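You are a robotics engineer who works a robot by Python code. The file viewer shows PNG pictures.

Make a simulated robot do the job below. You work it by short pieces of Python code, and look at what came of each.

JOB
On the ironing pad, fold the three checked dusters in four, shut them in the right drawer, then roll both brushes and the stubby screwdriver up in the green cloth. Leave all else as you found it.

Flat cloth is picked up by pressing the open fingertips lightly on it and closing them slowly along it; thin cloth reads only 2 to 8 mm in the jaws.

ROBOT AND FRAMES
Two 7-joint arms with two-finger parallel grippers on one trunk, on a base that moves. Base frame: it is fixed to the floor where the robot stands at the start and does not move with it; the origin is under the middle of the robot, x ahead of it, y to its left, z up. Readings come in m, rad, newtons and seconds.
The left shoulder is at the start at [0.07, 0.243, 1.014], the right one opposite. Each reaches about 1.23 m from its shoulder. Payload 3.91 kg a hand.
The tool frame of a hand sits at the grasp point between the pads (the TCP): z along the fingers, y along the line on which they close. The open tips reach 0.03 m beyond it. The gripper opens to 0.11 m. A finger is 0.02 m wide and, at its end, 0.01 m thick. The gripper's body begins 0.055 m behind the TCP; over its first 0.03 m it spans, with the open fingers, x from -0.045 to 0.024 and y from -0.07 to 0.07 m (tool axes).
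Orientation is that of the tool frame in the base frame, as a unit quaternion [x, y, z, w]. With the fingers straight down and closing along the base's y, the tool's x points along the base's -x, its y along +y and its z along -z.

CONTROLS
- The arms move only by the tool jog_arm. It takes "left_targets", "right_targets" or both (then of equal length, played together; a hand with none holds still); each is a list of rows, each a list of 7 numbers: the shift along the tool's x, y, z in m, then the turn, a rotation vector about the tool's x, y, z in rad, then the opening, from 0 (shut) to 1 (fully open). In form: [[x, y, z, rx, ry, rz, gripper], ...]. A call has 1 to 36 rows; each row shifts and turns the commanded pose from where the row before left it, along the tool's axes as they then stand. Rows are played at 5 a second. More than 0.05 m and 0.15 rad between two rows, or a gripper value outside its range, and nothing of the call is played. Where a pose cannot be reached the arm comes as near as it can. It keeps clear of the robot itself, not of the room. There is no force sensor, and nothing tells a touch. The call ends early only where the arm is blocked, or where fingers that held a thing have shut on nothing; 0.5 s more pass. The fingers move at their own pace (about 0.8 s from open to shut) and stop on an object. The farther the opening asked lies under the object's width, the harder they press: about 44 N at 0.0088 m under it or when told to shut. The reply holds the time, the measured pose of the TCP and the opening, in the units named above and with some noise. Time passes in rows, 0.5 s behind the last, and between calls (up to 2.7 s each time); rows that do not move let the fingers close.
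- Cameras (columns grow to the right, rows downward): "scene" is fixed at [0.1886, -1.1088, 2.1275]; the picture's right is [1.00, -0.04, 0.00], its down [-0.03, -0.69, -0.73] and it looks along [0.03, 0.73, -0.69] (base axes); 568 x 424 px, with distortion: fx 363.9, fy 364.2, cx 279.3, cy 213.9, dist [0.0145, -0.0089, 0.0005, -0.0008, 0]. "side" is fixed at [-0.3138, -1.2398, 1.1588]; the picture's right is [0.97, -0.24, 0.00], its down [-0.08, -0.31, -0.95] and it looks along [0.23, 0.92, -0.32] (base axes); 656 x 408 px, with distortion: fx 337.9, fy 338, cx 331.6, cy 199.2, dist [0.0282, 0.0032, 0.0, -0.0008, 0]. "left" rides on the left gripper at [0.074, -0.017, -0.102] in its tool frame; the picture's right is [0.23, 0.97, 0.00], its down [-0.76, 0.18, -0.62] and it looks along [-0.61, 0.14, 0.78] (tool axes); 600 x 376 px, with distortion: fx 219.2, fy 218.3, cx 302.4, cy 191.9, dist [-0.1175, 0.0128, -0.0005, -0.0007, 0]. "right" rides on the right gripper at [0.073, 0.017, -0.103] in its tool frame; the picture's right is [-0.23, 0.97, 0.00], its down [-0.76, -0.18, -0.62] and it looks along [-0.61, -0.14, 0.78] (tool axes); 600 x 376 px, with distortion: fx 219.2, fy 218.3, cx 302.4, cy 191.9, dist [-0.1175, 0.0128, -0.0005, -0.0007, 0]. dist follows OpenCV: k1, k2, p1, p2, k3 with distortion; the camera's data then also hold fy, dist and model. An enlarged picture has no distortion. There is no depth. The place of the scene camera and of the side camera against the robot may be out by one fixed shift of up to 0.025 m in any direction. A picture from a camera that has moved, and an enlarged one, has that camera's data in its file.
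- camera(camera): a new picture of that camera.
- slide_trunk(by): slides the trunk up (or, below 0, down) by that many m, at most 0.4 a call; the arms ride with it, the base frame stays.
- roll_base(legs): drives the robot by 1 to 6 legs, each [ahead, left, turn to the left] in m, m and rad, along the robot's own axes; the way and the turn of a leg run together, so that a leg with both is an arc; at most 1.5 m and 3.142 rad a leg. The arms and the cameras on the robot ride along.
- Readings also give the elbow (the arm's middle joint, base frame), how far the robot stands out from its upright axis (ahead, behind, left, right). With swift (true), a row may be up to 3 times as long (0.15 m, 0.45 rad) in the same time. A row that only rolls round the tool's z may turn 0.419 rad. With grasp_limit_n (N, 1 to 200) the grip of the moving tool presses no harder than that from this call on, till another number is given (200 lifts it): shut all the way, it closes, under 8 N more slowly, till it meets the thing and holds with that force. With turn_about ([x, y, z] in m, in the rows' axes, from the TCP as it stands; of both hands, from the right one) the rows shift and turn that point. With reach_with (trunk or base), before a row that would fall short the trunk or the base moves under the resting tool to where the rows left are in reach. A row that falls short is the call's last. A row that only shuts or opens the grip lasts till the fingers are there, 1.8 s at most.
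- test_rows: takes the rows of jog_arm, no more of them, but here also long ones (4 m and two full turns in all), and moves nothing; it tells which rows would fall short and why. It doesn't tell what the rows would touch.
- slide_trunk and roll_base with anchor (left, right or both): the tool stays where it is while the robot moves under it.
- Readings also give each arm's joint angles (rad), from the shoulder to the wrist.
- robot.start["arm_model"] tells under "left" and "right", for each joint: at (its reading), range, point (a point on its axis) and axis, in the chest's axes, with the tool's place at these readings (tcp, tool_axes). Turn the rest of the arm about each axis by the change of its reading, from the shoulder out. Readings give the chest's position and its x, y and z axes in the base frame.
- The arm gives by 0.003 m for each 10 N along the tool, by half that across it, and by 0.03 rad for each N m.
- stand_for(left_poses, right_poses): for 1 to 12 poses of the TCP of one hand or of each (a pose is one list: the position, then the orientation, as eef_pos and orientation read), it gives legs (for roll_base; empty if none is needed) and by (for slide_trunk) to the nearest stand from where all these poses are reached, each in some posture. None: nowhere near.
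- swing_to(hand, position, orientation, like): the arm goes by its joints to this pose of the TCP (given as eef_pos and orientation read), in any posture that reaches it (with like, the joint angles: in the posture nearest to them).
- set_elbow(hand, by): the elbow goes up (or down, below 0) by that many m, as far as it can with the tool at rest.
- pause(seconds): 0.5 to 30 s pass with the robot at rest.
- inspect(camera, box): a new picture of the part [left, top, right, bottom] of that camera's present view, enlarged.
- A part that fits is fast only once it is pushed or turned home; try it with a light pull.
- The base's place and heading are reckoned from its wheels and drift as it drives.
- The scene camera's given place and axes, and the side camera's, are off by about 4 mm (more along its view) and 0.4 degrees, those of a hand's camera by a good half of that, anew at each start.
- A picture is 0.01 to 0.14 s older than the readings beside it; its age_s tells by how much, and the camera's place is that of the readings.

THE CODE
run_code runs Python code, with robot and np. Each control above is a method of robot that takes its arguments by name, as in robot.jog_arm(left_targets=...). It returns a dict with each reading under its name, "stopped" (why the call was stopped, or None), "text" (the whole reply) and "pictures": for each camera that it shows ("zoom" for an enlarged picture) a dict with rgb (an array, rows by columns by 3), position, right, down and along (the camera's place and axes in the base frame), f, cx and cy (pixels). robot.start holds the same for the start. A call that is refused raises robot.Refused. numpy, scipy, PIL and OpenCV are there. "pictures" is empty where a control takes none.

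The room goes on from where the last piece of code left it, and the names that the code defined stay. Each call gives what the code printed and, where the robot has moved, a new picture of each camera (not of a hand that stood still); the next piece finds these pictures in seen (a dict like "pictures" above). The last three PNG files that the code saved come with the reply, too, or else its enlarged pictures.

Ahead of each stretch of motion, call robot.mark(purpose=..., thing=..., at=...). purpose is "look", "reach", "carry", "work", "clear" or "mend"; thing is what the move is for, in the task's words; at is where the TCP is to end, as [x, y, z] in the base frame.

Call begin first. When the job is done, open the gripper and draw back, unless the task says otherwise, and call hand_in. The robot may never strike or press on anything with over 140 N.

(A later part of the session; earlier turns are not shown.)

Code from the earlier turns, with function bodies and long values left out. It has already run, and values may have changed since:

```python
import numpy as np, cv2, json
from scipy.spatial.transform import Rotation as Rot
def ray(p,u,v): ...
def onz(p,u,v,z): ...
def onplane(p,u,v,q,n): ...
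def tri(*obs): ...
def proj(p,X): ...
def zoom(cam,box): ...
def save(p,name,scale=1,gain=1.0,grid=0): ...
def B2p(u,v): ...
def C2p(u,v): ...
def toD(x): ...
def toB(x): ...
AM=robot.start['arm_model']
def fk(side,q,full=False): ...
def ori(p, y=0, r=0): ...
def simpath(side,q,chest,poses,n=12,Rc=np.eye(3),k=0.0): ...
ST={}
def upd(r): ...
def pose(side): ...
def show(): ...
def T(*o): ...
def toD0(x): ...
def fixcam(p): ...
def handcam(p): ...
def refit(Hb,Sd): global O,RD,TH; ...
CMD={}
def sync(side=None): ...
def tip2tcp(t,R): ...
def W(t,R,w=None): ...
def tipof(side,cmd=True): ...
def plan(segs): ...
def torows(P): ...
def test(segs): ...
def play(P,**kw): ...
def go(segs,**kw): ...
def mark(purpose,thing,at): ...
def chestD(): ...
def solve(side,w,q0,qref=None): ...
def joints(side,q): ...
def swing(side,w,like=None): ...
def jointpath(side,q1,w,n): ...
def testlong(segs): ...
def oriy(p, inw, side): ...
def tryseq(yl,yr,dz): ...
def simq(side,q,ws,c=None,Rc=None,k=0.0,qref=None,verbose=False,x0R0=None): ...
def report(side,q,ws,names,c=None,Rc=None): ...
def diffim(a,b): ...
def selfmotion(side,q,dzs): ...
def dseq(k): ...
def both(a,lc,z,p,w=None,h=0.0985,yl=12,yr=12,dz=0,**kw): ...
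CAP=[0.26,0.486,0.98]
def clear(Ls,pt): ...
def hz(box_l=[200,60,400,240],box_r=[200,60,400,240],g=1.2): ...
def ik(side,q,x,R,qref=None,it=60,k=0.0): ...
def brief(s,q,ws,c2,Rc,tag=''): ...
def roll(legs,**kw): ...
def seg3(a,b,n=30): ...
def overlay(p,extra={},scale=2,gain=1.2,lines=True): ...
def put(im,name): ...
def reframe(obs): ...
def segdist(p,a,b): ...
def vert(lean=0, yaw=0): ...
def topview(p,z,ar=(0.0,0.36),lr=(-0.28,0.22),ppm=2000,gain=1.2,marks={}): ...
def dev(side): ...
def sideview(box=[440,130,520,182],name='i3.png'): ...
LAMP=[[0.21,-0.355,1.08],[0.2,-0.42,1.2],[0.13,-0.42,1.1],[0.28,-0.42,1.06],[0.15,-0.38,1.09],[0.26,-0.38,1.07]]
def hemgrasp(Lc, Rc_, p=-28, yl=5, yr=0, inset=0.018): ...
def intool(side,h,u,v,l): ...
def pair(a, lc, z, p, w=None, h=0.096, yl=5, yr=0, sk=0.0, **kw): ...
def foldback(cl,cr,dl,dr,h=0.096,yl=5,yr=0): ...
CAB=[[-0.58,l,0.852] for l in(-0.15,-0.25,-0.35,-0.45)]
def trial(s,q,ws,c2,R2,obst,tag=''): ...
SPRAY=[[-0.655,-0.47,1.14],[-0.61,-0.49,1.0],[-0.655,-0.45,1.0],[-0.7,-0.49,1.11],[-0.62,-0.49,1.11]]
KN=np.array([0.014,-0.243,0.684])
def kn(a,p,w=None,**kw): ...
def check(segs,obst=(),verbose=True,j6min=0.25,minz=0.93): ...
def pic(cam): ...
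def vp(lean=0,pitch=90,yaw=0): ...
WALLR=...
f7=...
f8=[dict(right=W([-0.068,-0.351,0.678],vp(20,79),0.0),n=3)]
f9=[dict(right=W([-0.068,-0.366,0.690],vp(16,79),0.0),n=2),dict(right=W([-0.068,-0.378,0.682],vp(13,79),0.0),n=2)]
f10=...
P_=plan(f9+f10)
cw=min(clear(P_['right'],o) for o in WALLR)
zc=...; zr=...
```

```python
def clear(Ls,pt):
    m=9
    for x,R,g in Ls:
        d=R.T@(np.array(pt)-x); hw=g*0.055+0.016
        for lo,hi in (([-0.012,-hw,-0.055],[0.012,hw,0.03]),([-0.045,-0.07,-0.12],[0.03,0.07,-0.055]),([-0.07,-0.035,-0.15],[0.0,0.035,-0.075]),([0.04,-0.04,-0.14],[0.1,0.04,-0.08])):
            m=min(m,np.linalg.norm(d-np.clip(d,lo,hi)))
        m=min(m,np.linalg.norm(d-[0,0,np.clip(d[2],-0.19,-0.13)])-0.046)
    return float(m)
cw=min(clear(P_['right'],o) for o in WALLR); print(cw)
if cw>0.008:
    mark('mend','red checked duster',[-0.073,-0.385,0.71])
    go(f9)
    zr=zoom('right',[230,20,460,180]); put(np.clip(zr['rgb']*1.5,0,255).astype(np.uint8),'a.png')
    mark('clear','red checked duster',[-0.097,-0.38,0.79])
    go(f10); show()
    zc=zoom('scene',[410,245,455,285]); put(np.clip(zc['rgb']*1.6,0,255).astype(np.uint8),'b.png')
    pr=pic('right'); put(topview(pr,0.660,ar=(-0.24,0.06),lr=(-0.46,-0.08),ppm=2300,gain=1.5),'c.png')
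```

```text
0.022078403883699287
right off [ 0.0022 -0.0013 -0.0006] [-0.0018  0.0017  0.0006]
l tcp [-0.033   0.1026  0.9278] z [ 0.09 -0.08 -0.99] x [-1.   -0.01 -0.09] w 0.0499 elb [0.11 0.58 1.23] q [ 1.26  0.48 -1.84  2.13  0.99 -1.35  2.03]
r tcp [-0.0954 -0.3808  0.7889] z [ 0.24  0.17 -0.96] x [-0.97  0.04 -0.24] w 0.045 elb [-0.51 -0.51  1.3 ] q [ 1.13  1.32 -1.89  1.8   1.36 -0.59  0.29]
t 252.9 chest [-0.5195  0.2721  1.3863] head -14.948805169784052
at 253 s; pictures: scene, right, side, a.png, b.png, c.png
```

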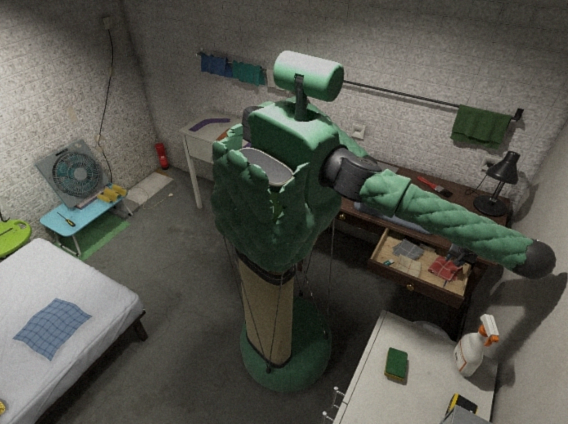

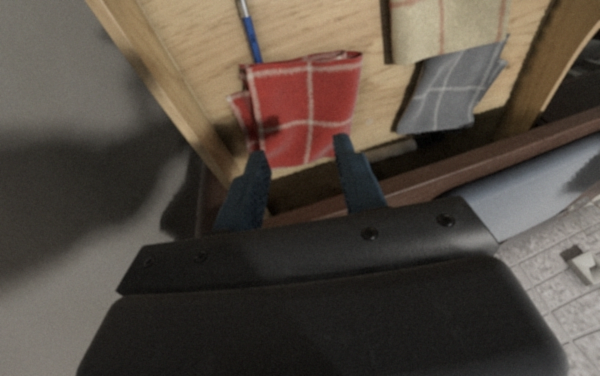

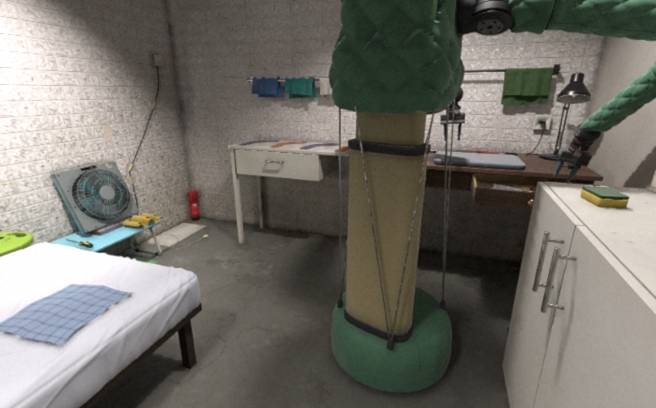

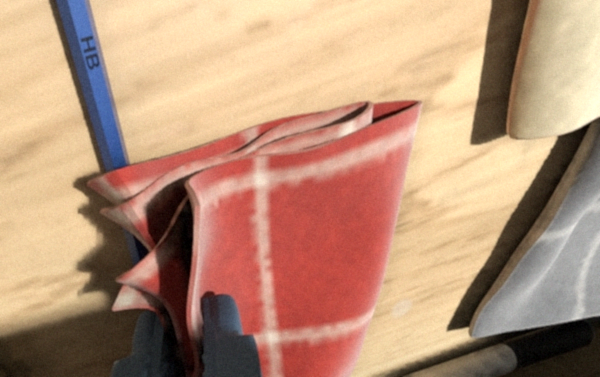

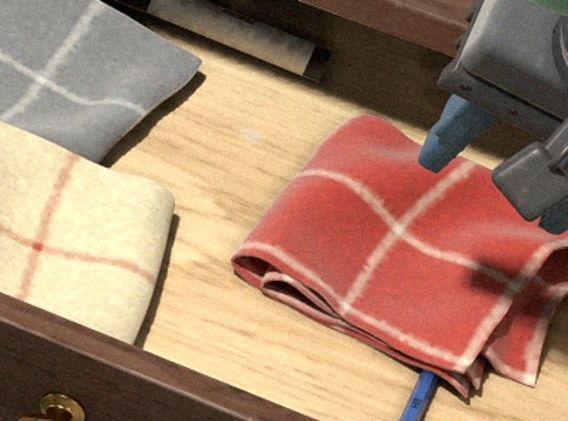

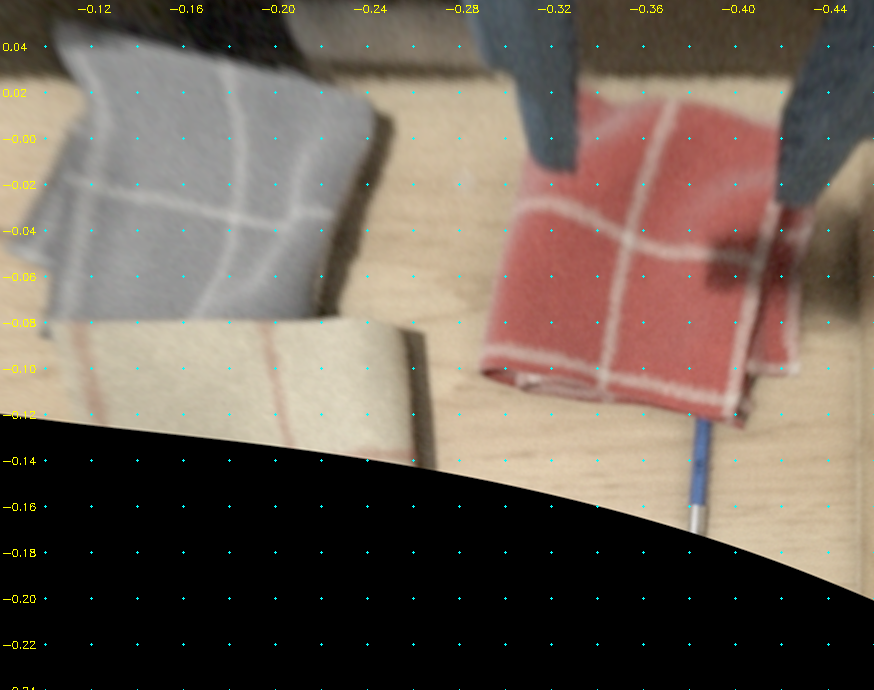

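```python
zs=zoom('side',[465,165,545,215]); put(np.clip(zs['rgb']*1.4,0,255).astype(np.uint8),'a.png')
zc=zoom('scene',[365,220,480,306]); put(np.clip(zc['rgb']*1.3,0,255).astype(np.uint8),'b.png')
def pu(a,p,w=0.062,z=0.69,**kw): return dict(right=W([a,KN[1],z],ori(p,0,0),w),**kw)
d1_=[dict(right=W([-0.17,-0.31,0.785],vp(5,74),0.055)),dict(right=W([-0.268,-0.25,0.765],vp(0,71),0.062)),pu(-0.272,70,z=0.715),pu(-0.262,69,n=1)]
d2_=[pu(-0.20,62,v=0.025),pu(-0.12,46,v=0.03),pu(-0.05,33,v=0.03),pu(0.015,30,v=0.03),pu(0.044,30,v=0.012)]
d3_=[pu(-0.03,30)]
EDGE=[[0,l,z] for l in (-0.30,-0.27,-0.243,-0.21,-0.18) for z in (0.735,0.757)]
P_=plan(d1_+d2_+d3_); print(min(clear(P_['right'],o) for o in EDGE))
check(d1_+d2_+d3_,list(SPRAY)+list(CAB),minz=0.9)
```

```text
0.004971143170299768
r rows 26 lim j4 0.27 min|j6| 0.58 err 0.000 elb minz 1.14 minl -0.515 end [ 0.57  1.12 -1.6   1.8  -0.87 -0.64  2.1 ] [-0.5  -0.47  1.16] clear [0.073, 0.117, 0.145, 0.125, 0.052, 0.165, 0.156, 0.17, 0.204]
at 253 s; pictures: a.png, b.png
```

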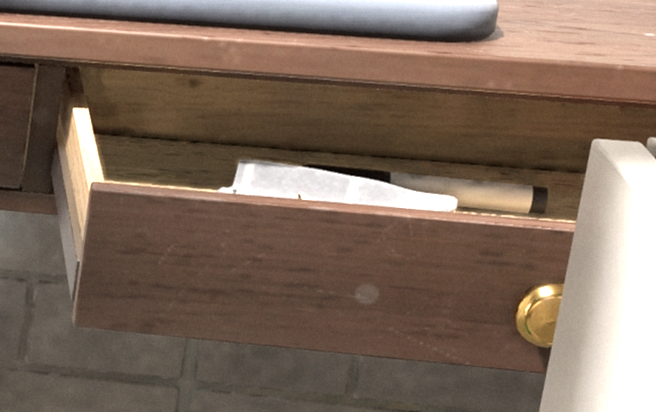

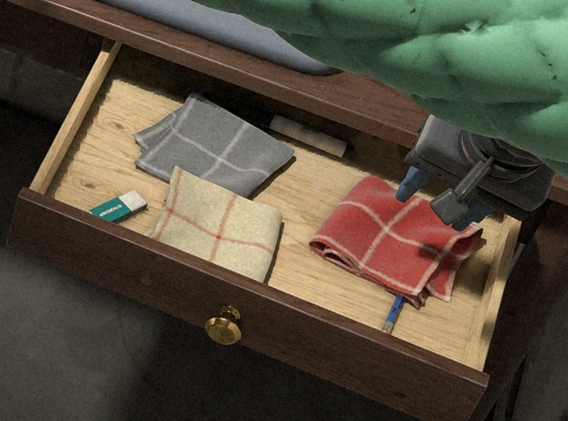

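```python
mark('reach','right drawer',[-0.272,-0.243,0.718])
go(d1_[:1]); pr=pic('right'); put(topview(pr,0.660,ar=(-0.28,0.04),lr=(-0.46,-0.04),ppm=2000,gain=1.5),'c.png')
go(d1_[1:]); show(); print(dev('right'))
zc=zoom('scene',[375,255,445,310]); put(np.clip(zc['rgb']*1.3,0,255).astype(np.uint8),'b.png')
```

```text
right off [ 0.0019 -0.0017 -0.0007] [-0.0003  0.0047 -0.0013]
l tcp [-0.0326  0.1018  0.9275] z [ 0.09 -0.08 -0.99] x [-1.   -0.01 -0.09] w 0.0499 elb [0.11 0.58 1.23] q [ 1.26  0.48 -1.84  2.13  0.99 -1.35  2.02]
r tcp [-0.2709 -0.2447  0.7173] z [ 0.35 -0.   -0.94] x [-0.94  0.   -0.35] w 0.063 elb [-0.56 -0.5   1.27] q [ 0.81  1.34 -1.97  2.1   0.1  -0.65  1.34]
t 255.5 chest [-0.519   0.2721  1.3865] head -14.948805169784052
[ 0.0019 -0.0017 -0.0007]
at 255 s; pictures: scene, right, side, c.png, b.png
```

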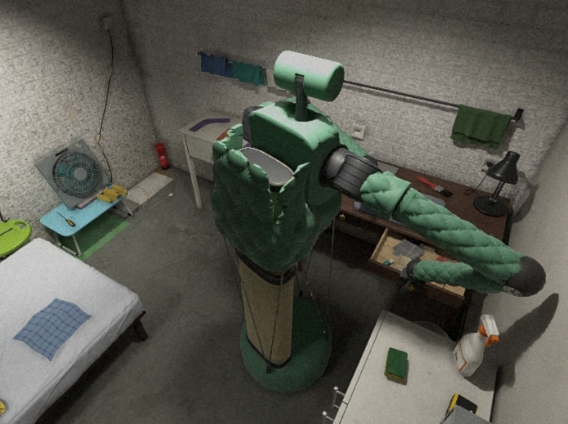

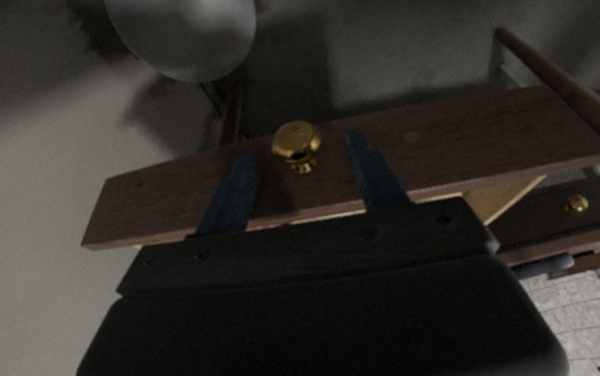

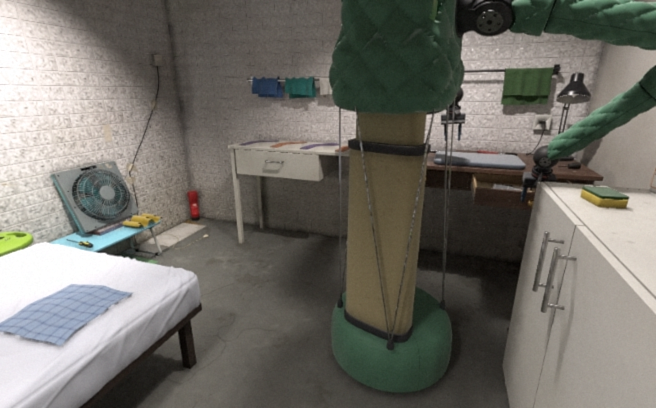

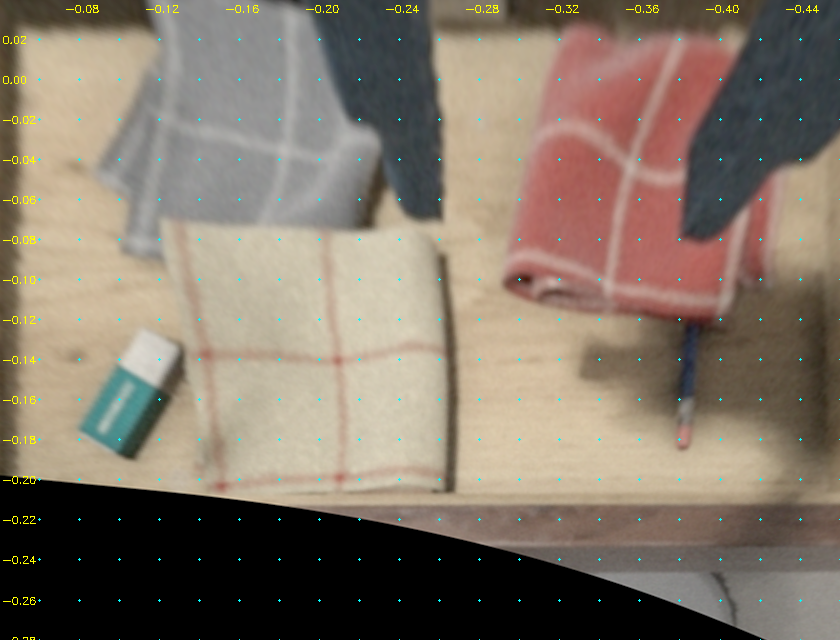

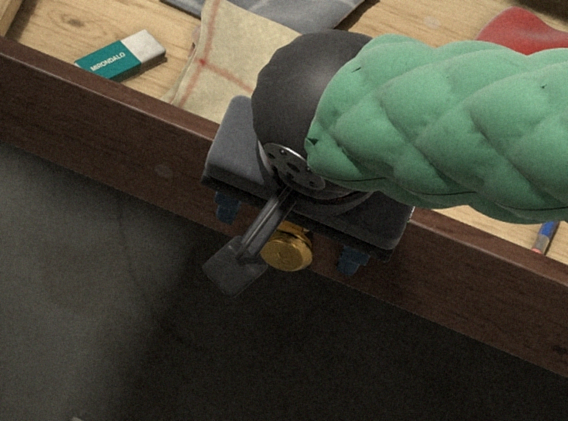

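```python
mark('work','right drawer',[0.012,-0.243,0.705])
d2_=[pu(-0.24,67,v=0.012),pu(-0.20,62,v=0.022),pu(-0.12,46,v=0.028),pu(-0.05,33,v=0.028),pu(0.0,30,v=0.026),pu(0.024,30,v=0.014)]
try: go(d2_)
except RuntimeError as e: print(e)
show(); print(dev('right'))
zs=zoom('side',[455,160,545,216]); put(np.clip(zs['rgb']*1.4,0,255).astype(np.uint8),'a.png')
```

```text
right off [-0.0057 -0.0004 -0.0024] [0.003  0.0157 0.0087]
l tcp [-0.0326  0.1021  0.9276] z [ 0.09 -0.08 -0.99] x [-1.   -0.01 -0.09] w 0.0499 elb [0.11 0.58 1.23] q [ 1.26  0.47 -1.84  2.13  0.99 -1.35  2.03]
r tcp [-0.0077 -0.2434  0.7026] z [ 0.86  0.01 -0.51] x [-0.51 -0.   -0.86] w 0.063 elb [-0.48 -0.46  1.14] q [ 0.61  1.06 -1.57  1.74 -0.8  -0.58  2.04]
t 258.8 chest [-0.5191  0.2724  1.3865] head -14.948805169784052
[-0.0057 -0.0004 -0.0024]
at 259 s; pictures: scene, right, side, a.png
```

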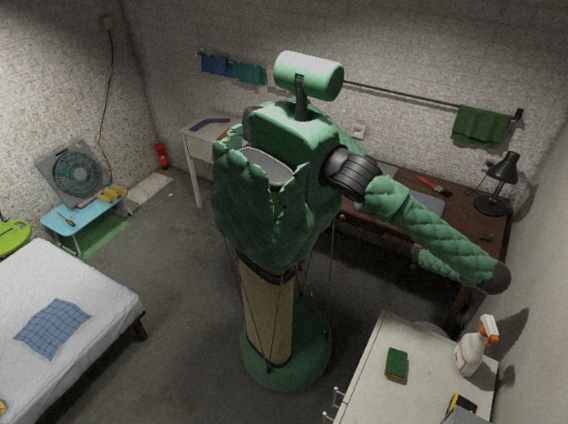

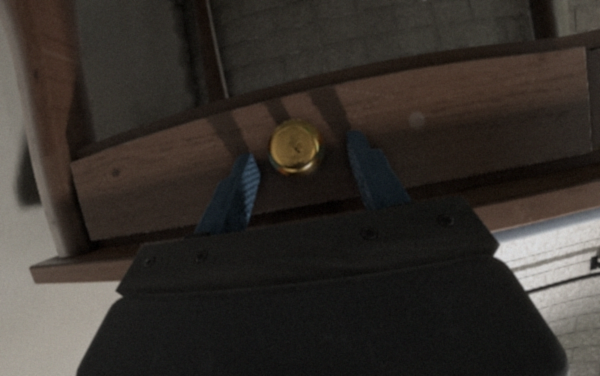

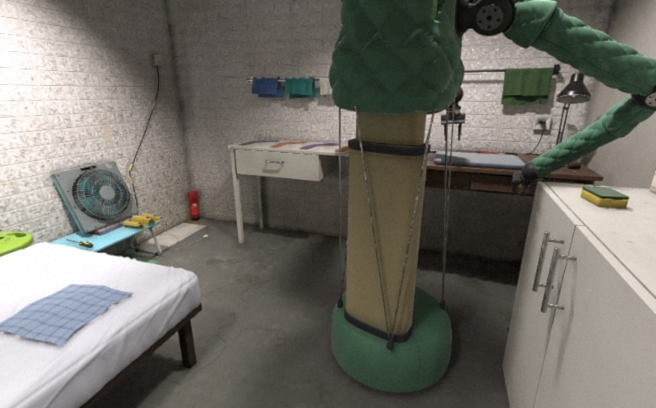

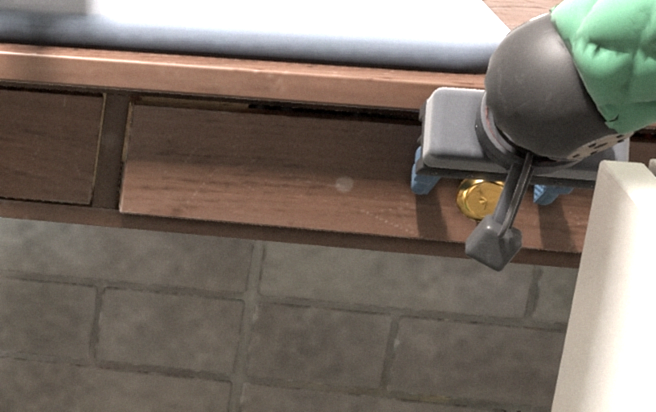

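```python
mark('work','right drawer',[0.01,-0.243,0.705])
try: go([pu(0.0455,30,n=3)])
except RuntimeError as e: print(e)
show(); print(dev('right'))
zs=zoom('side',[455,160,545,216]); put(np.clip(zs['rgb']*1.4,0,255).astype(np.uint8),'a.png')
```

```text
right off [-0.0114 -0.0003 -0.0024] [0.0007 0.015  0.0073]
l tcp [-0.0338  0.1017  0.9278] z [ 0.09 -0.08 -0.99] x [-1.   -0.01 -0.09] w 0.0499 elb [0.11 0.58 1.23] q [ 1.26  0.47 -1.84  2.12  0.99 -1.34  2.02]
r tcp [ 0.0081 -0.2433  0.7026] z [ 0.86  0.01 -0.51] x [-0.51 -0.   -0.86] w 0.063 elb [-0.46 -0.45  1.14] q [ 0.63  1.04 -1.58  1.71 -0.78 -0.57  2.03]
t 259.8 chest [-0.5214  0.2726  1.3876] head -14.948805169784052
[-0.0114 -0.0003 -0.0024]
at 260 s; pictures: scene, right, side, a.png
```

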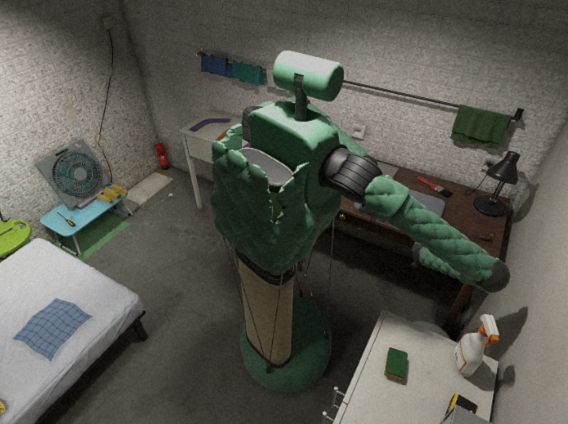

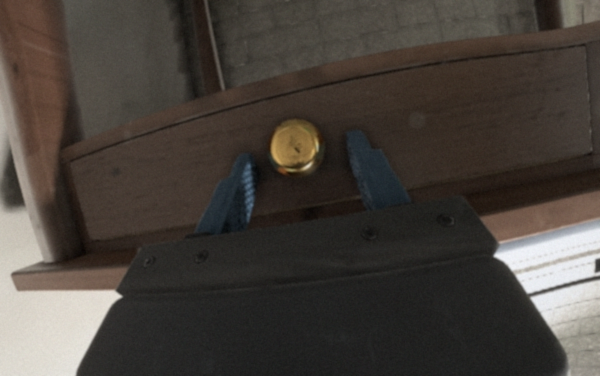

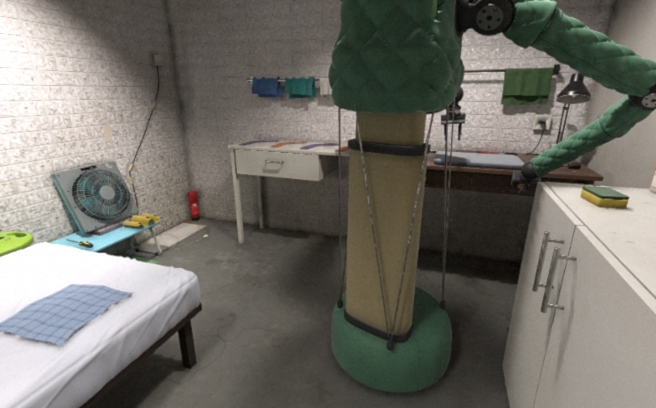

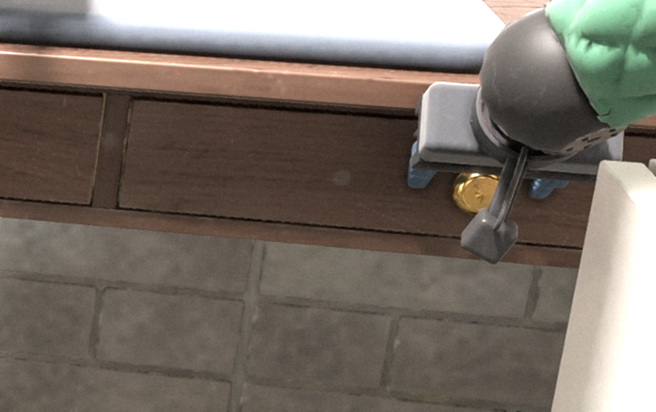

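```python
print(np.round(LAMP,3).tolist())
Zs1=zoom('side',[490,55,600,170]); put(np.clip(Zs1['rgb']*1.3,0,255).astype(np.uint8),'a.png')
Zc1=zoom('scene',[410,95,540,225]); put(np.clip(Zc1['rgb']*1.5,0,255).astype(np.uint8),'b.png')
Zc2=zoom('scene',[410,168,458,204]); put(np.clip(Zc2['rgb']*1.5,0,255).astype(np.uint8),'c.png')
```

```text
[[0.21, -0.355, 1.08], [0.2, -0.42, 1.2], [0.13, -0.42, 1.1], [0.28, -0.42, 1.06], [0.15, -0.38, 1.09], [0.26, -0.38, 1.07]]
at 260 s; pictures: a.png, b.png, c.png
```

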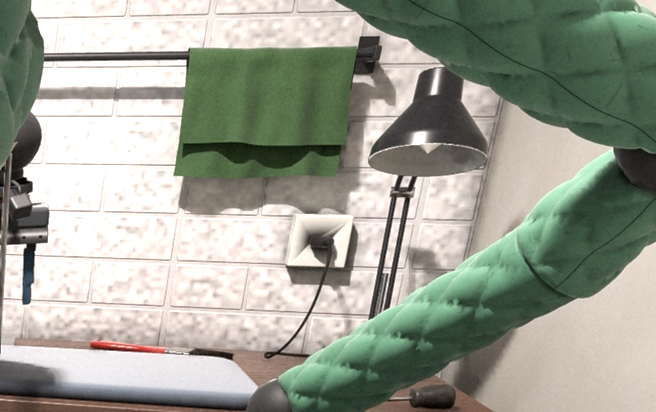

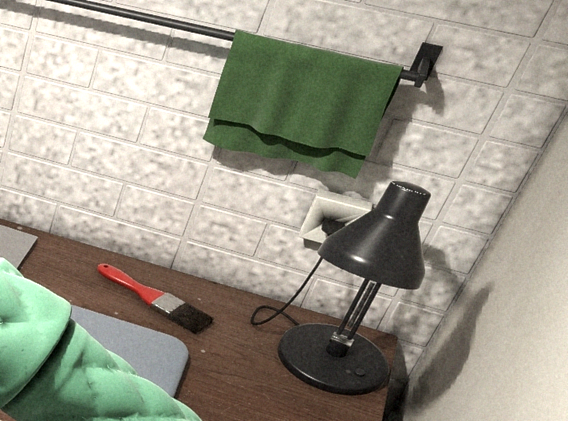

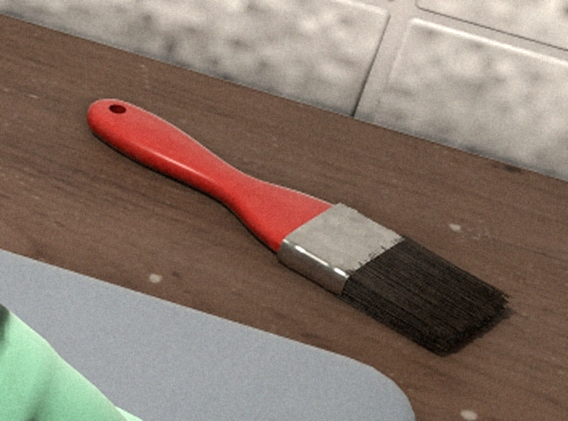

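```python
fs1,fc1,fc2=fixcam(Zs1),fixcam(Zc1),fixcam(Zc2)
for n,(a_,b_) in dict(frontL=((183,143),(208,117)),frontR=((346,146),(367,157)),backL=((174,175),(203,139)),backR=((335,176),(357,178)),topL=((190,48),(237,31)),topR=((357,47),(402,66)),rimL=((369,160),(319,251)),rimR=((487,158),(425,283)),lamptop=((441,70),(410,188))).items():
    print(n,tri((fs1,*a_),(fc1,*b_)))
put(topview(fc2,0.770,ar=(0.34,0.53),lr=(-0.30,-0.02),ppm=3000,gain=1.5),'a.png')
Zc3=zoom('scene',[468,224,500,248]); put(topview(fixcam(Zc3),0.770,ar=(0.08,0.20),lr=(-0.54,-0.38),ppm=4000,gain=1.8),'b.png')
Zl=zoom('left',[415,160,535,235]); put(topview(handcam(Zl),0.764,ar=(0.0,0.11),lr=(0.28,0.52),ppm=3500,gain=1.2),'c.png')
```

```text
frontL (array([ 0.4806, -0.1472,  1.1057]), [0.0062, 0.0062])
frontR (array([ 0.4878, -0.3881,  1.1022]), [0.0047, 0.0047])
backL (array([ 0.5074, -0.1478,  1.0521]), [0.0027, 0.0027])
backR (array([ 0.5062, -0.3875,  1.0541]), [0.0021, 0.0021])
topL (array([ 0.4929, -0.1405,  1.2527]), [0.0034, 0.0034])
topR (array([ 0.4994, -0.3787,  1.2516]), [0.0056, 0.0056])
rimL (array([ 0.2082, -0.3563,  1.0898]), [0.0021, 0.0021])
rimR (array([ 0.1957, -0.494 ,  1.0943]), [0.0015, 0.0015])
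lamptop (array([ 0.2301, -0.4266,  1.2091]), [0.0023, 0.0023])
at 260 s; pictures: a.png, b.png, c.png
```

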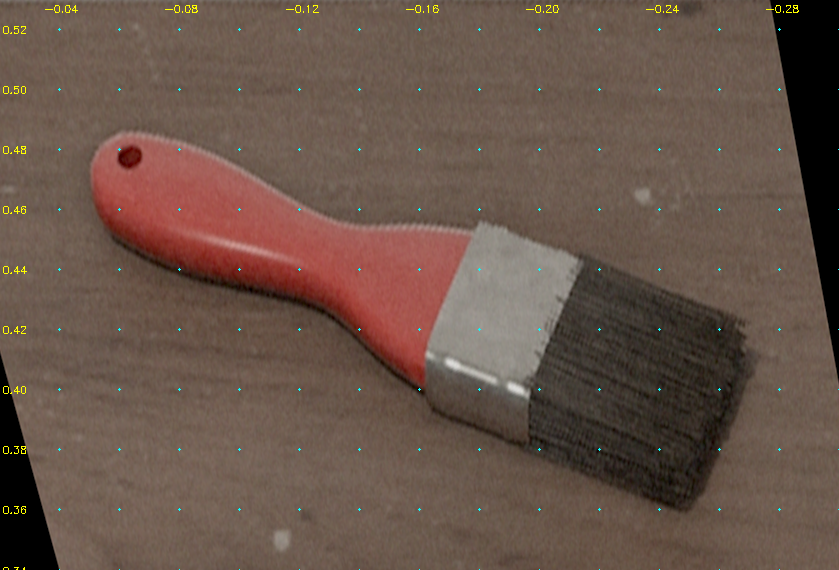

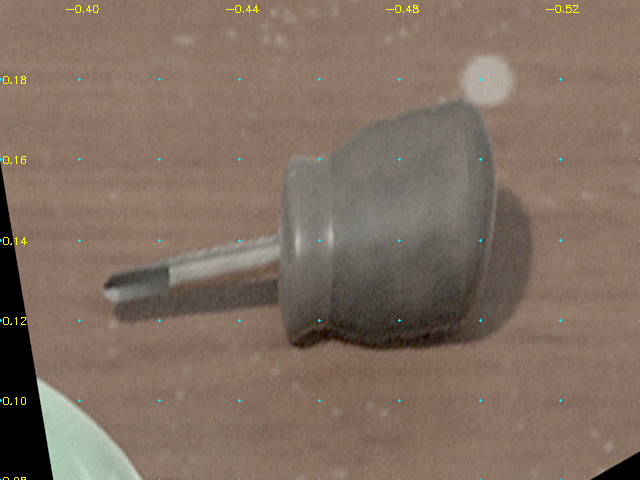

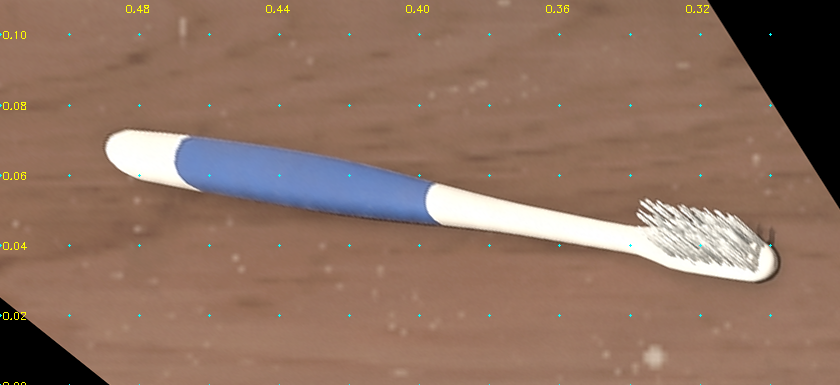

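```python
print('lamp arm',tri((fs1,380,315),(fc1,347,322)),tri((fs1,403,190),(fc1,372,283)))
c,Rc=chestD()
for dz in (0,-0.15,-0.25):
  c2=c+[0,0,dz]
  for s in ('left','right'):
    q0=np.array(ST[s+'_joint angles'])
    for lcen in (0.03,-0.1):
        w=W([0.07,lcen,0.81],ori(3,0,0))
        q,e1,e2=ik(s,q0,Rc.T@(w[0]-c2),Rc.T@w[1],qref=q0,k=0.2,it=150)
        E=Rc@fk(s,q,True)[2][3]+c2
        w2=W([0.07,lcen,0.81],ori(3,0,10)); q2,_,_=ik(s,q,Rc.T@(w2[0]-c2),Rc.T@w2[1])
        print(dz,s[0],lcen,np.round(q,2),'e %.3f'%e1,np.round(E,2),'dj7/droll',np.round((q2[6]-q[6])/np.radians(10),2))
print(np.round(SPRAY,2).tolist(),np.round(CAB,2).tolist())
```

```text
lamp arm (array([ 0.4137, -0.4637,  0.8462]), [0.005, 0.005]) (array([ 0.2453, -0.4294,  1.0446]), [0.0114, 0.0114])
0 l 0.03 [ 0.96  0.15 -2.07  1.62 -0.43 -1.98  2.1 ] e 0.000 [0.03 0.43 1.07] dj7/droll -1.0
0 l -0.1 [ 1.18 -0.24 -2.38  1.36  0.13 -1.94  2.41] e 0.000 [0.01 0.22 1.17] dj7/droll -0.8
0 r 0.03 [ 0.52  0.73 -1.52  1.87 -1.11 -1.05  1.94] e 0.000 [-0.4  -0.36  1.02] dj7/droll 0.95
0 r -0.1 [ 0.56  0.91 -1.52  1.84 -1.18 -0.95  2.14] e 0.000 [-0.44 -0.42  1.08] dj7/droll 0.97
-0.15 l 0.03 [ 1.64 -0.24 -2.54  1.86  0.53 -1.98  2.74] e 0.027 [0.07 0.21 1.25] dj7/droll -1.0
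-0.15 l -0.1 [ 1.54 -0.32 -2.42  1.64  0.49 -1.98  2.56] e 0.000 [0.04 0.17 1.2 ] dj7/droll -0.78
-0.15 r 0.03 [ 0.64  0.82 -1.48  2.15 -0.88 -1.1   1.71] e 0.000 [-0.39 -0.4   0.92] dj7/droll 0.91
-0.15 r -0.1 [ 0.66  1.04 -1.46  2.12 -0.93 -0.94  1.91] e 0.000 [-0.45 -0.46  1.  ] dj7/droll 0.94
-0.25 l 0.03 [ 1.84 -0.27 -2.5   2.03  0.69 -1.98  2.82] e 0.000 [0.04 0.2  1.25] dj7/droll -0.77
-0.25 l -0.1 [ 1.72 -0.31 -2.35  1.77  0.6  -1.98  2.55] e 0.000 [0.04 0.18 1.19] dj7/droll -0.78
-0.25 r 0.03 [ 0.76  0.86 -1.47  2.31 -0.69 -1.17  1.59] e 0.000 [-0.37 -0.42  0.86] dj7/droll 0.88
-0.25 r -0.1 [ 0.78  1.1  -1.44  2.27 -0.73 -0.96  1.78] e 0.000 [-0.45 -0.48  0.94] dj7/droll 0.92
[[-0.66, -0.47, 1.14], [-0.61, -0.49, 1.0], [-0.66, -0.45, 1.0], [-0.7, -0.49, 1.11], [-0.62, -0.49, 1.11]] [[-0.58, -0.15, 0.85], [-0.58, -0.25, 0.85], [-0.58, -0.35, 0.85], [-0.58, -0.45, 0.85]]
at 260 s; pictures: none, as the robot has not moved
```

```python
SPH=[([0.205,-0.433,1.10],0.074),([0.225,-0.435,1.18],0.042)]+[([0.42+0.02*t,-0.47,0.80+0.3*t],0.02) for t in np.linspace(0,1,6)]+[([0.44-0.2*t,-0.47+0.03*t,1.10+0.07*t],0.02) for t in np.linspace(0,1,5)]+[([0.414,-0.472,0.74],0.085)]
def Rz(d): return Rot.from_euler('z',d,degrees=True).as_matrix()
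def duo(c,psi,p,w=None,h=0.085,il=30,ir=-22,**kw):
    c=np.array(c,float); u=Rz(psi)@np.array([0,h,0])
    return dict(left=W(c+u,Rz(psi)@oriy(p,il,'left'),w),right=W(c-u,Rz(psi)@oriy(p,ir,'right'),w),**kw)
def handpts(x,R):
    P=[[sx,sy,z] for sx in(-0.045,0.03) for sy in(-0.07,0,0.07) for z in(-0.055,-0.12)]+[[-0.07,sy,z] for sy in(-0.03,0.03) for z in(-0.08,-0.15)]+[[0.095,sy,z] for sy in(-0.035,0,0.035) for z in(-0.085,-0.135)]
    return x+np.array(P)@R.T
def sim(P,q0=None,dz=0.0,tag='',dzs=None,ret=False):
    c,Rc=chestD(); out={}; geo={}
    for s,L in P.items():
        q=np.array(ST[s+'_joint angles'] if q0 is None else q0[s]); rg=np.array(AM[s]['range'])
        o=simq(s,q,[[w[0],w[1]] for w in L],c+[0,0,dz],Rc); Q=np.vstack(o); Qe=np.array([k[-1] for k in o])
        marg=np.minimum(Q[:,:7]-rg[:,0],rg[:,1]-Q[:,:7]).min(0)
        PP=[(Rc@fk(s,qq[:7],True)[2].T).T+c+[0,0,dz] for qq in Qe]; E=np.array([p[3] for p in PP]); geo[s]=PP
        def arm(o): return min(min(segdist(np.array(o),p[3],p[5])-0.05,segdist(np.array(o),p[1],p[3])-0.06,np.linalg.norm(p[3]-o)-0.07) for p in PP)
        la=min(arm(o)-r for o,r in SPH); lh=min(clear(L,o)-r for o,r in SPH); sp=min(arm(o) for o in list(SPRAY)+[CAP])
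        print(tag,s[0],'n',len(L),'lim j%d %.2f'%(marg.argmin()+1,marg.min()),'|j6| %.2f'%np.abs(Q[:,5]).min(),'err %.3f'%Q[:,7].max(),'elb z>%.2f l>%.3f'%(E[:,2].min(),E[:,1].min()),'lamp arm %.3f hand %.3f bott %.3f'%(la,lh,sp),np.round(Q[-1,:7],2),np.round(E[-1],2))
        out[s]=Q[-1,:7]
        if ret: out[s+'Q']=Qe
    if len(P)==2:
        hh=min(min(clear([b],p) for p in handpts(a[0],a[1])) for a,b in zip(P['left'],P['right']))
        aa=min(min(segdist(pl_[3]+(pl_[5]-pl_[3])*t,pr_[3],pr_[5]) for t in np.linspace(0,1,8))-0.1 for pl_,pr_ in zip(geo['left'],geo['right']))
        print('   hand-hand %.3f arm-arm %.3f'%(hh,aa))
    return out
def planfrom(segs,start):
    old={s:list(CMD[s]) for s in CMD}
    for s in start: CMD[s]=list(start[s])
    try: return plan(segs)
    finally:
        for s in old: CMD[s]=old[s]
HC=np.array([0.484,-0.272,1.104])
def hw(da,dz,w=None,**kw): return duo(HC+[da,0,dz],0,-28,w,**kw)
r1=[pu(-0.05,30),dict(right=W([-0.06,-0.23,0.80],ori(30,-5,-25),0.055),left=W([0.03,0.10,0.93],ori(75,0,20),0.05)),
    dict(right=W([0.06,-0.20,0.93],ori(15,-15,-55),0.05),left=W([0.17,0.07,0.99],ori(35,0,55),0.05)),
    dict(right=W([0.27,-0.25,1.03],oriy(-12,-22,'right'),0.05),left=W([0.32,-0.05,1.06],oriy(-10,10,'left'),0.05)),hw(-0.075,0,0.05)]
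r2=[hw(0.002,0.013),hw(0.013,0.028)]
r3=[duo([0.46,-0.255,1.21],0,-25),duo([0.42,-0.19,1.33],0,-15),duo([0.36,-0.12,1.44],0,0),duo([0.31,-0.06,1.50],0,5)]
for dz in (0,-0.1,-0.18,-0.25):
    sim(plan(r1+r2+r3),dz=dz,tag='%.2f'%dz)
```

```text
0.00 l n 43 lim j3 0.03 |j6| 0.90 err 0.000 elb z>1.23 l>0.247 lamp arm 0.244 hand 0.177 bott 0.237 [ 2.4   0.36 -2.34  1.96  0.31 -0.9   0.69] [-0.01  0.56  1.76]
0.00 r n 43 lim j4 0.40 |j6| 0.59 err 0.000 elb z>1.14 l>-0.493 lamp arm 0.022 hand -0.009 bott 0.048 [ 1.72  0.79 -1.51  1.94  0.28 -1.3  -0.18] [-0.23 -0.43  1.45]
   hand-hand 0.030 arm-arm 0.064
-0.10 l n 43 lim j3 0.03 |j6| 0.75 err 0.000 elb z>1.19 l>0.259 lamp arm 0.244 hand 0.177 bott 0.196 [ 2.57  0.32 -2.38  1.89  0.46 -0.75  0.67] [-0.07  0.55  1.72]
-0.10 r n 43 lim j4 0.24 |j6| 0.58 err 0.000 elb z>1.10 l>-0.507 lamp arm 0.015 hand -0.009 bott 0.016 [ 1.87  0.77 -1.51  1.87  0.43 -1.29 -0.26] [-0.23 -0.42  1.41]
   hand-hand 0.030 arm-arm 0.064
-0.18 l n 43 lim j3 0.03 |j6| 0.60 err 0.000 elb z>1.15 l>0.265 lamp arm 0.244 hand 0.177 bott 0.167 [ 2.7   0.26 -2.45  1.81  0.59 -0.6   0.64] [-0.13  0.54  1.68]
-0.18 r n 43 lim j4 0.14 |j6| 0.58 err 0.000 elb z>1.07 l>-0.513 lamp arm 0.013 hand -0.009 bott -0.017 [ 1.98  0.73 -1.51  1.79  0.55 -1.27 -0.33] [-0.23 -0.4   1.38]
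   hand-hand 0.030 arm-arm 0.064
-0.25 l n 43 lim j3 0.05 |j6| 0.47 err 0.000 elb z>1.12 l>0.276 lamp arm 0.244 hand 0.177 bott 0.145 [ 2.79  0.2  -2.51  1.72  0.74 -0.47  0.58] [-0.18  0.52  1.63]
-0.25 r n 43 lim j4 0.06 |j6| 0.58 err 0.000 elb z>1.03 l>-0.516 lamp arm 0.014 hand -0.009 bott -0.040 [ 2.05  0.7  -1.5   1.7   0.63 -1.26 -0.4 ] [-0.23 -0.39  1.34]
   hand-hand 0.030 arm-arm 0.064
at 260 s; pictures: none, as the robot has not moved
```

```python
P_=plan(r1+r2+r3); o=sim(P_,ret=True)
for i,(w,ql,qr) in enumerate(zip(P_['right'],o['leftQ'],o['rightQ'])):
    if i>=14:
        cl=[clear([w],s_)-r for s_,r in SPH]; k=int(np.argmin(cl))
        print(i,np.round(w[0]+0.03*w[1][:,2],3),'lamp %.3f #%d'%(cl[k],k),np.round(ql[:7],2),np.round(qr[:7],2))
```

```text
l n 43 lim j3 0.03 |j6| 0.90 err 0.000 elb z>1.23 l>0.247 lamp arm 0.244 hand 0.177 bott 0.237 [ 2.4   0.36 -2.34  1.96  0.31 -0.9   0.69] [-0.01  0.56  1.76]
 r n 43 lim j4 0.40 |j6| 0.59 err 0.000 elb z>1.14 l>-0.493 lamp arm 0.022 hand -0.009 bott 0.048 [ 1.72  0.79 -1.51  1.94  0.28 -1.3  -0.18] [-0.23 -0.43  1.45]
   hand-hand 0.030 arm-arm 0.064
14 [ 0.113 -0.213  0.955] lamp 0.169 #0 [ 1.68  0.13 -2.29  1.88  0.47 -1.61  1.26] [ 0.91  1.04 -1.64  2.04 -0.62 -1.16  0.83]
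15 [ 0.139 -0.219  0.968] lamp 0.150 #0 [ 1.69  0.08 -2.34  1.83  0.43 -1.63  1.22] [ 0.94  1.01 -1.64  1.99 -0.64 -1.18  0.78]
16 [ 0.165 -0.225  0.98 ] lamp 0.134 #0 [ 1.7   0.03 -2.39  1.77  0.38 -1.65  1.17] [ 0.96  0.98 -1.64  1.94 -0.67 -1.19  0.73]
17 [ 0.191 -0.231  0.992] lamp 0.122 #0 [ 1.72 -0.02 -2.44  1.72  0.34 -1.66  1.13] [ 0.98  0.95 -1.64  1.89 -0.7  -1.2   0.69]
18 [ 0.218 -0.238  1.005] lamp 0.113 #0 [ 1.72 -0.06 -2.49  1.66  0.29 -1.66  1.08] [ 1.    0.92 -1.64  1.83 -0.73 -1.21  0.65]
19 [ 0.244 -0.244  1.018] lamp 0.108 #0 [ 1.72 -0.09 -2.54  1.59  0.23 -1.66  1.03] [ 1.03  0.88 -1.64  1.77 -0.77 -1.21  0.62]
20 [ 0.27 -0.25  1.03] lamp 0.091 #0 [ 1.69 -0.09 -2.54  1.53  0.11 -1.67  0.93] [ 1.05  0.85 -1.64  1.7  -0.82 -1.21  0.59]
21 [ 0.298 -0.271  1.045] lamp 0.059 #0 [ 1.67 -0.1  -2.54  1.45  0.02 -1.62  0.89] [ 1.07  0.83 -1.63  1.62 -0.86 -1.18  0.66]
22 [ 0.326 -0.293  1.06 ] lamp 0.029 #0 [ 1.65 -0.11 -2.54  1.37 -0.07 -1.56  0.87] [ 1.08  0.8  -1.61  1.54 -0.9  -1.16  0.73]
23 [ 0.353 -0.314  1.074] lamp 0.004 #0 [ 1.63 -0.12 -2.54  1.28 -0.17 -1.5   0.86] [ 1.1   0.77 -1.6   1.44 -0.95 -1.14  0.81]
24 [ 0.381 -0.336  1.089] lamp -0.009 #0 [ 1.6  -0.14 -2.54  1.18 -0.27 -1.43  0.86] [ 1.12  0.73 -1.59  1.34 -0.99 -1.12  0.89]
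25 [ 0.409 -0.357  1.104] lamp -0.009 #0 [ 1.57 -0.16 -2.54  1.06 -0.37 -1.35  0.88] [ 1.14  0.69 -1.58  1.22 -1.04 -1.1   0.98]
26 [ 0.448 -0.357  1.11 ] lamp 0.009 #0 [ 1.54 -0.16 -2.54  0.95 -0.39 -1.27  0.91] [ 1.16  0.62 -1.58  1.1  -1.05 -1.06  1.02]
27 [ 0.486 -0.357  1.117] lamp 0.035 #0 [ 1.51 -0.17 -2.54  0.81 -0.42 -1.18  0.96] [ 1.18  0.54 -1.58  0.97 -1.06 -1.02  1.06]
28 [ 0.497 -0.357  1.132] lamp 0.039 #10 [ 1.52 -0.17 -2.53  0.8  -0.42 -1.15  0.97] [ 1.2   0.53 -1.58  0.95 -1.06 -1.    1.06]
29 [ 0.485 -0.351  1.158] lamp 0.028 #0 [ 1.59 -0.14 -2.51  0.93 -0.39 -1.18  0.93] [ 1.21  0.58 -1.57  1.06 -1.   -0.99  0.97]
30 [ 0.472 -0.346  1.184] lamp 0.027 #0 [ 1.65 -0.11 -2.49  1.03 -0.36 -1.2   0.9 ] [ 1.23  0.63 -1.55  1.16 -0.95 -0.98  0.89]
31 [ 0.46 -0.34  1.21] lamp 0.030 #0 [ 1.71 -0.08 -2.48  1.13 -0.33 -1.21  0.88] [ 1.25  0.67 -1.54  1.25 -0.9  -0.98  0.81]
32 [ 0.45  -0.324  1.24 ] lamp 0.043 #0 [ 1.78 -0.04 -2.45  1.24 -0.29 -1.21  0.86] [ 1.28  0.7  -1.53  1.35 -0.79 -0.97  0.69]
33 [ 0.44  -0.308  1.27 ] lamp 0.060 #0 [ 1.85  0.01 -2.43  1.34 -0.25 -1.19  0.85] [ 1.31  0.73 -1.53  1.43 -0.69 -0.97  0.57]
34 [ 0.43  -0.291  1.3  ] lamp 0.079 #1 [ 1.91  0.05 -2.41  1.43 -0.21 -1.17  0.83] [ 1.35  0.75 -1.53  1.51 -0.58 -0.97  0.46]
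35 [ 0.42  -0.275  1.33 ] lamp 0.102 #1 [ 1.98  0.09 -2.4   1.51 -0.16 -1.15  0.82] [ 1.4   0.77 -1.53  1.58 -0.47 -0.99  0.35]
36 [ 0.405 -0.258  1.358] lamp 0.132 #1 [ 2.04  0.13 -2.38  1.6  -0.09 -1.11  0.8 ] [ 1.45  0.79 -1.53  1.65 -0.33 -1.01  0.23]
37 [ 0.39  -0.24   1.385] lamp 0.166 #1 [ 2.11  0.17 -2.36  1.67 -0.02 -1.07  0.78] [ 1.5   0.8  -1.54  1.72 -0.19 -1.05  0.12]
38 [ 0.375 -0.223  1.412] lamp 0.202 #1 [ 2.17  0.22 -2.35  1.74  0.06 -1.02  0.76] [ 1.56  0.81 -1.54  1.77 -0.06 -1.09  0.02]
39 [ 0.36  -0.205  1.44 ] lamp 0.241 #1 [ 2.24  0.25 -2.33  1.79  0.15 -0.97  0.74] [ 1.61  0.81 -1.53  1.82  0.08 -1.13 -0.07]
40 [ 0.343 -0.185  1.46 ] lamp 0.273 #1 [ 2.29  0.29 -2.33  1.85  0.2  -0.95  0.72] [ 1.65  0.81 -1.53  1.86  0.15 -1.19 -0.11]
41 [ 0.327 -0.165  1.48 ] lamp 0.306 #1 [ 2.35  0.33 -2.33  1.91  0.25 -0.93  0.71] [ 1.68  0.8  -1.52  1.9   0.21 -1.24 -0.15]
42 [ 0.31  -0.145  1.5  ] lamp 0.340 #1 [ 2.4   0.36 -2.34  1.96  0.31 -0.9   0.69] [ 1.72  0.79 -1.51  1.94  0.28 -1.3  -0.18]
at 260 s; pictures: none, as the robot has not moved
```

```python
HC=np.array([0.484,-0.2675,1.104]); HH=0.0825
def hw(da,dz,w=None,dl=0,**kw): return duo(HC+[da,dl,dz],0,-28,w,h=HH,il=30,ir=-25,**kw)
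def du(c,psi,p,w=None,il=30,ir=-25,**kw): return duo(c,psi,p,w,h=HH,il=il,ir=ir,**kw)
r1=[pu(-0.05,30),dict(right=W([-0.06,-0.23,0.80],ori(30,-5,-25),0.055),left=W([0.03,0.10,0.92],ori(72,0,20),0.05)),
    dict(right=W([0.08,-0.19,0.92],ori(15,-15,-55),0.05),left=W([0.19,0.06,0.97],ori(33,-5,55),0.05)),
    dict(right=W([0.29,-0.24,1.02],oriy(-14,-25,'right'),0.05),left=W([0.33,-0.06,1.04],oriy(-12,18,'left'),0.05)),hw(-0.07,-0.008,0.05,dl=0.035)]
r2=[hw(-0.03,0.006,dl=0.012),hw(0.002,0.013),hw(0.013,0.028)]
r3=[du([0.465,-0.25,1.21],0,-25),du([0.425,-0.19,1.33],0,-15),du([0.36,-0.12,1.46],0,0),du([0.29,-0.05,1.53],5,10)]
r4=[du([0.19,0.06,1.42],35,35,il=25,ir=-18),du([0.135,0.14,1.27],70,55,il=20,ir=-12),du([0.127,0.165,1.15],90,65,il=18,ir=-10)]
r5=[du([0.127,0.16,1.11],90,65,il=18,ir=-10),du([0.127,-0.18,0.80],90,60,il=15,ir=-5)]
P_=plan(r1+r2+r3+r4+r5)
o=sim(P_,ret=True)
for i,(w,ql,qr) in enumerate(zip(P_['right'],o['leftQ'],o['rightQ'])):
    if i%3==0: print(i,np.round(w[0]+0.03*w[1][:,2],3),np.round(ql[:7],2),np.round(joints('left',ql[:7])[0],2),np.round(qr[:7],2),np.round(joints('right',qr[:7])[0],2))
```

```text
 l n 74 lim j3 0.03 |j6| 0.92 err 0.000 elb z>1.22 l>0.151 lamp arm 0.163 hand 0.167 bott 0.237 [ 1.26 -0.37 -2.1   0.95  1.35 -1.61  1.64] [-0.01  0.15  1.22]
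 r n 74 lim j7 0.03 |j6| 0.59 err 0.072 elb z>1.12 l>-0.493 lamp arm 0.035 hand 0.030 bott 0.048 [ 0.81  0.78 -1.14  1.3   1.61 -1.15 -2.97] [-0.32 -0.4   1.12]
   hand-hand 0.018 arm-arm -0.020
0 [ 0.014 -0.243  0.69 ] [ 1.26  0.48 -1.84  2.11  1.   -1.33  2.  ] [0.11 0.58 1.23] [ 0.6   1.05 -1.58  1.73 -0.82 -0.59  2.06] [-0.48 -0.46  1.14]
3 [-0.053 -0.24   0.718] [ 1.3   0.46 -1.86  2.1   0.99 -1.36  1.93] [0.12 0.57 1.25] [ 0.57  1.15 -1.61  1.87 -0.83 -0.68  1.96] [-0.52 -0.48  1.17]
6 [-0.06 -0.23  0.8 ] [ 1.4   0.42 -1.94  2.08  0.92 -1.41  1.72] [0.13 0.54 1.29] [ 0.68  1.24 -1.67  2.06 -0.66 -0.79  1.51] [-0.53 -0.49  1.22]
9 [ 0.    -0.213  0.851] [ 1.5   0.33 -2.06  2.02  0.75 -1.48  1.54] [0.14 0.5  1.34] [ 0.77  1.17 -1.66  2.09 -0.59 -0.95  1.24] [-0.49 -0.49  1.21]
12 [ 0.06  -0.196  0.903] [ 1.6   0.26 -2.2   1.96  0.53 -1.48  1.38] [0.14 0.46 1.38] [ 0.84  1.09 -1.66  2.08 -0.57 -1.08  1.01] [-0.44 -0.48  1.2 ]
15 [ 0.132 -0.202  0.945] [ 1.66  0.13 -2.34  1.84  0.35 -1.54  1.25] [0.13 0.4  1.41] [ 0.92  0.99 -1.64  1.99 -0.61 -1.18  0.83] [-0.39 -0.46  1.19]
18 [ 0.211 -0.221  0.982] [ 1.69 -0.01 -2.48  1.68  0.19 -1.59  1.13] [0.11 0.32 1.43] [ 0.98  0.89 -1.64  1.83 -0.69 -1.25  0.7 ] [-0.33 -0.44  1.18]
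21 [ 0.29 -0.24  1.02] [ 1.64 -0.05 -2.54  1.49 -0.08 -1.59  0.91] [0.11 0.31 1.4 ] [ 1.05  0.78 -1.64  1.63 -0.81 -1.28  0.61] [-0.27 -0.41  1.18]
24 [ 0.383 -0.296  1.077] [ 1.6  -0.09 -2.54  1.23 -0.32 -1.44  0.87] [0.1  0.29 1.38] [ 1.11  0.69 -1.6   1.36 -0.93 -1.2   0.82] [-0.22 -0.38  1.19]
27 [ 0.454 -0.338  1.11 ] [ 1.55 -0.14 -2.53  0.97 -0.41 -1.27  0.92] [0.09 0.26 1.35] [ 1.16  0.59 -1.59  1.11 -0.98 -1.11  0.96] [-0.18 -0.35  1.2 ]
30 [ 0.486 -0.344  1.158] [ 1.59 -0.13 -2.51  0.93 -0.39 -1.18  0.93] [0.09 0.26 1.37] [ 1.22  0.56 -1.57  1.06 -0.94 -1.03  0.92] [-0.16 -0.34  1.22]
33 [ 0.455 -0.318  1.24 ] [ 1.78 -0.04 -2.46  1.23 -0.3  -1.2   0.87] [0.1  0.31 1.47] [ 1.29  0.68 -1.54  1.34 -0.74 -1.02  0.65] [-0.19 -0.39  1.26]
36 [ 0.425 -0.272  1.33 ] [ 1.97  0.08 -2.4   1.5  -0.16 -1.14  0.82] [0.1  0.38 1.58] [ 1.4   0.74 -1.53  1.56 -0.44 -1.05  0.34] [-0.21 -0.41  1.32]
39 [ 0.376 -0.22   1.428] [ 2.19  0.21 -2.34  1.73  0.08 -1.    0.75] [0.06 0.46 1.68] [ 1.57  0.79 -1.52  1.77 -0.03 -1.15 -0.  ] [-0.22 -0.43  1.39]
42 [ 0.329 -0.167  1.495] [ 2.38  0.3  -2.32  1.89  0.36 -0.94  0.69] [0.   0.52 1.75] [ 1.7   0.79 -1.49  1.89  0.26 -1.25 -0.21] [-0.23 -0.43  1.44]
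45 [ 0.287 -0.111  1.512] [ 2.52  0.32 -2.32  2.03  0.68 -1.    0.67] [-0.05  0.55  1.8 ] [ 1.77  0.81 -1.47  1.98  0.52 -1.25 -0.37] [-0.24 -0.43  1.47]
48 [ 0.257 -0.049  1.457] [ 2.55  0.28 -2.27  2.15  1.04 -1.22  0.79] [-0.07  0.53  1.82] [ 1.78  0.84 -1.5   2.04  0.82 -1.07 -0.63] [-0.25 -0.44  1.47]
51 [0.233 0.012 1.395] [ 2.52  0.25 -2.23  2.2   1.34 -1.37  1.01] [-0.06  0.51  1.81] [ 1.77  0.82 -1.55  2.04  1.14 -0.94 -0.99] [-0.24 -0.43  1.47]
54 [0.221 0.072 1.32 ] [ 2.43  0.21 -2.21  2.2   1.55 -1.44  1.32] [-0.03  0.48  1.78] [ 1.74  0.74 -1.6   1.99  1.41 -0.9  -1.42] [-0.21 -0.41  1.46]
57 [0.212 0.125 1.24 ] [ 2.31  0.2  -2.23  2.19  1.69 -1.41  1.62] [0.02 0.46 1.74] [ 1.67  0.64 -1.64  1.9   1.6  -0.95 -1.8 ] [-0.16 -0.38  1.43]
60 [0.21  0.165 1.15 ] [ 2.17  0.18 -2.27  2.15  1.7  -1.32  1.9 ] [0.06 0.44 1.68] [ 1.6   0.52 -1.69  1.82  1.65 -1.   -2.1 ] [-0.12 -0.33  1.4 ]
63 [0.21  0.103 1.058] [ 2.01  0.03 -2.3   2.    1.66 -1.3   1.96] [0.08 0.35 1.6 ] [ 1.5   0.6  -1.74  1.78  1.63 -0.93 -2.24] [-0.15 -0.36  1.35]
66 [0.21  0.018 0.981] [ 1.86 -0.13 -2.31  1.76  1.68 -1.31  1.93] [0.07 0.27 1.52] [ 1.4   0.69 -1.74  1.7   1.69 -0.9  -2.46] [-0.19 -0.39  1.31]
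69 [ 0.21  -0.067  0.903] [ 1.7  -0.28 -2.34  1.48  1.7  -1.34  1.85] [0.05 0.19 1.43] [ 1.3   0.75 -1.73  1.56  1.79 -0.88 -2.72] [-0.22 -0.41  1.27]
72 [ 0.21  -0.152  0.826] [ 1.44 -0.37 -2.26  1.11  1.57 -1.49  1.72] [0.01 0.15 1.3 ] [ 1.13  0.76 -1.59  1.37  1.84 -0.96 -2.97] [-0.25 -0.41  1.21]
at 260 s; pictures: none, as the robot has not moved
```

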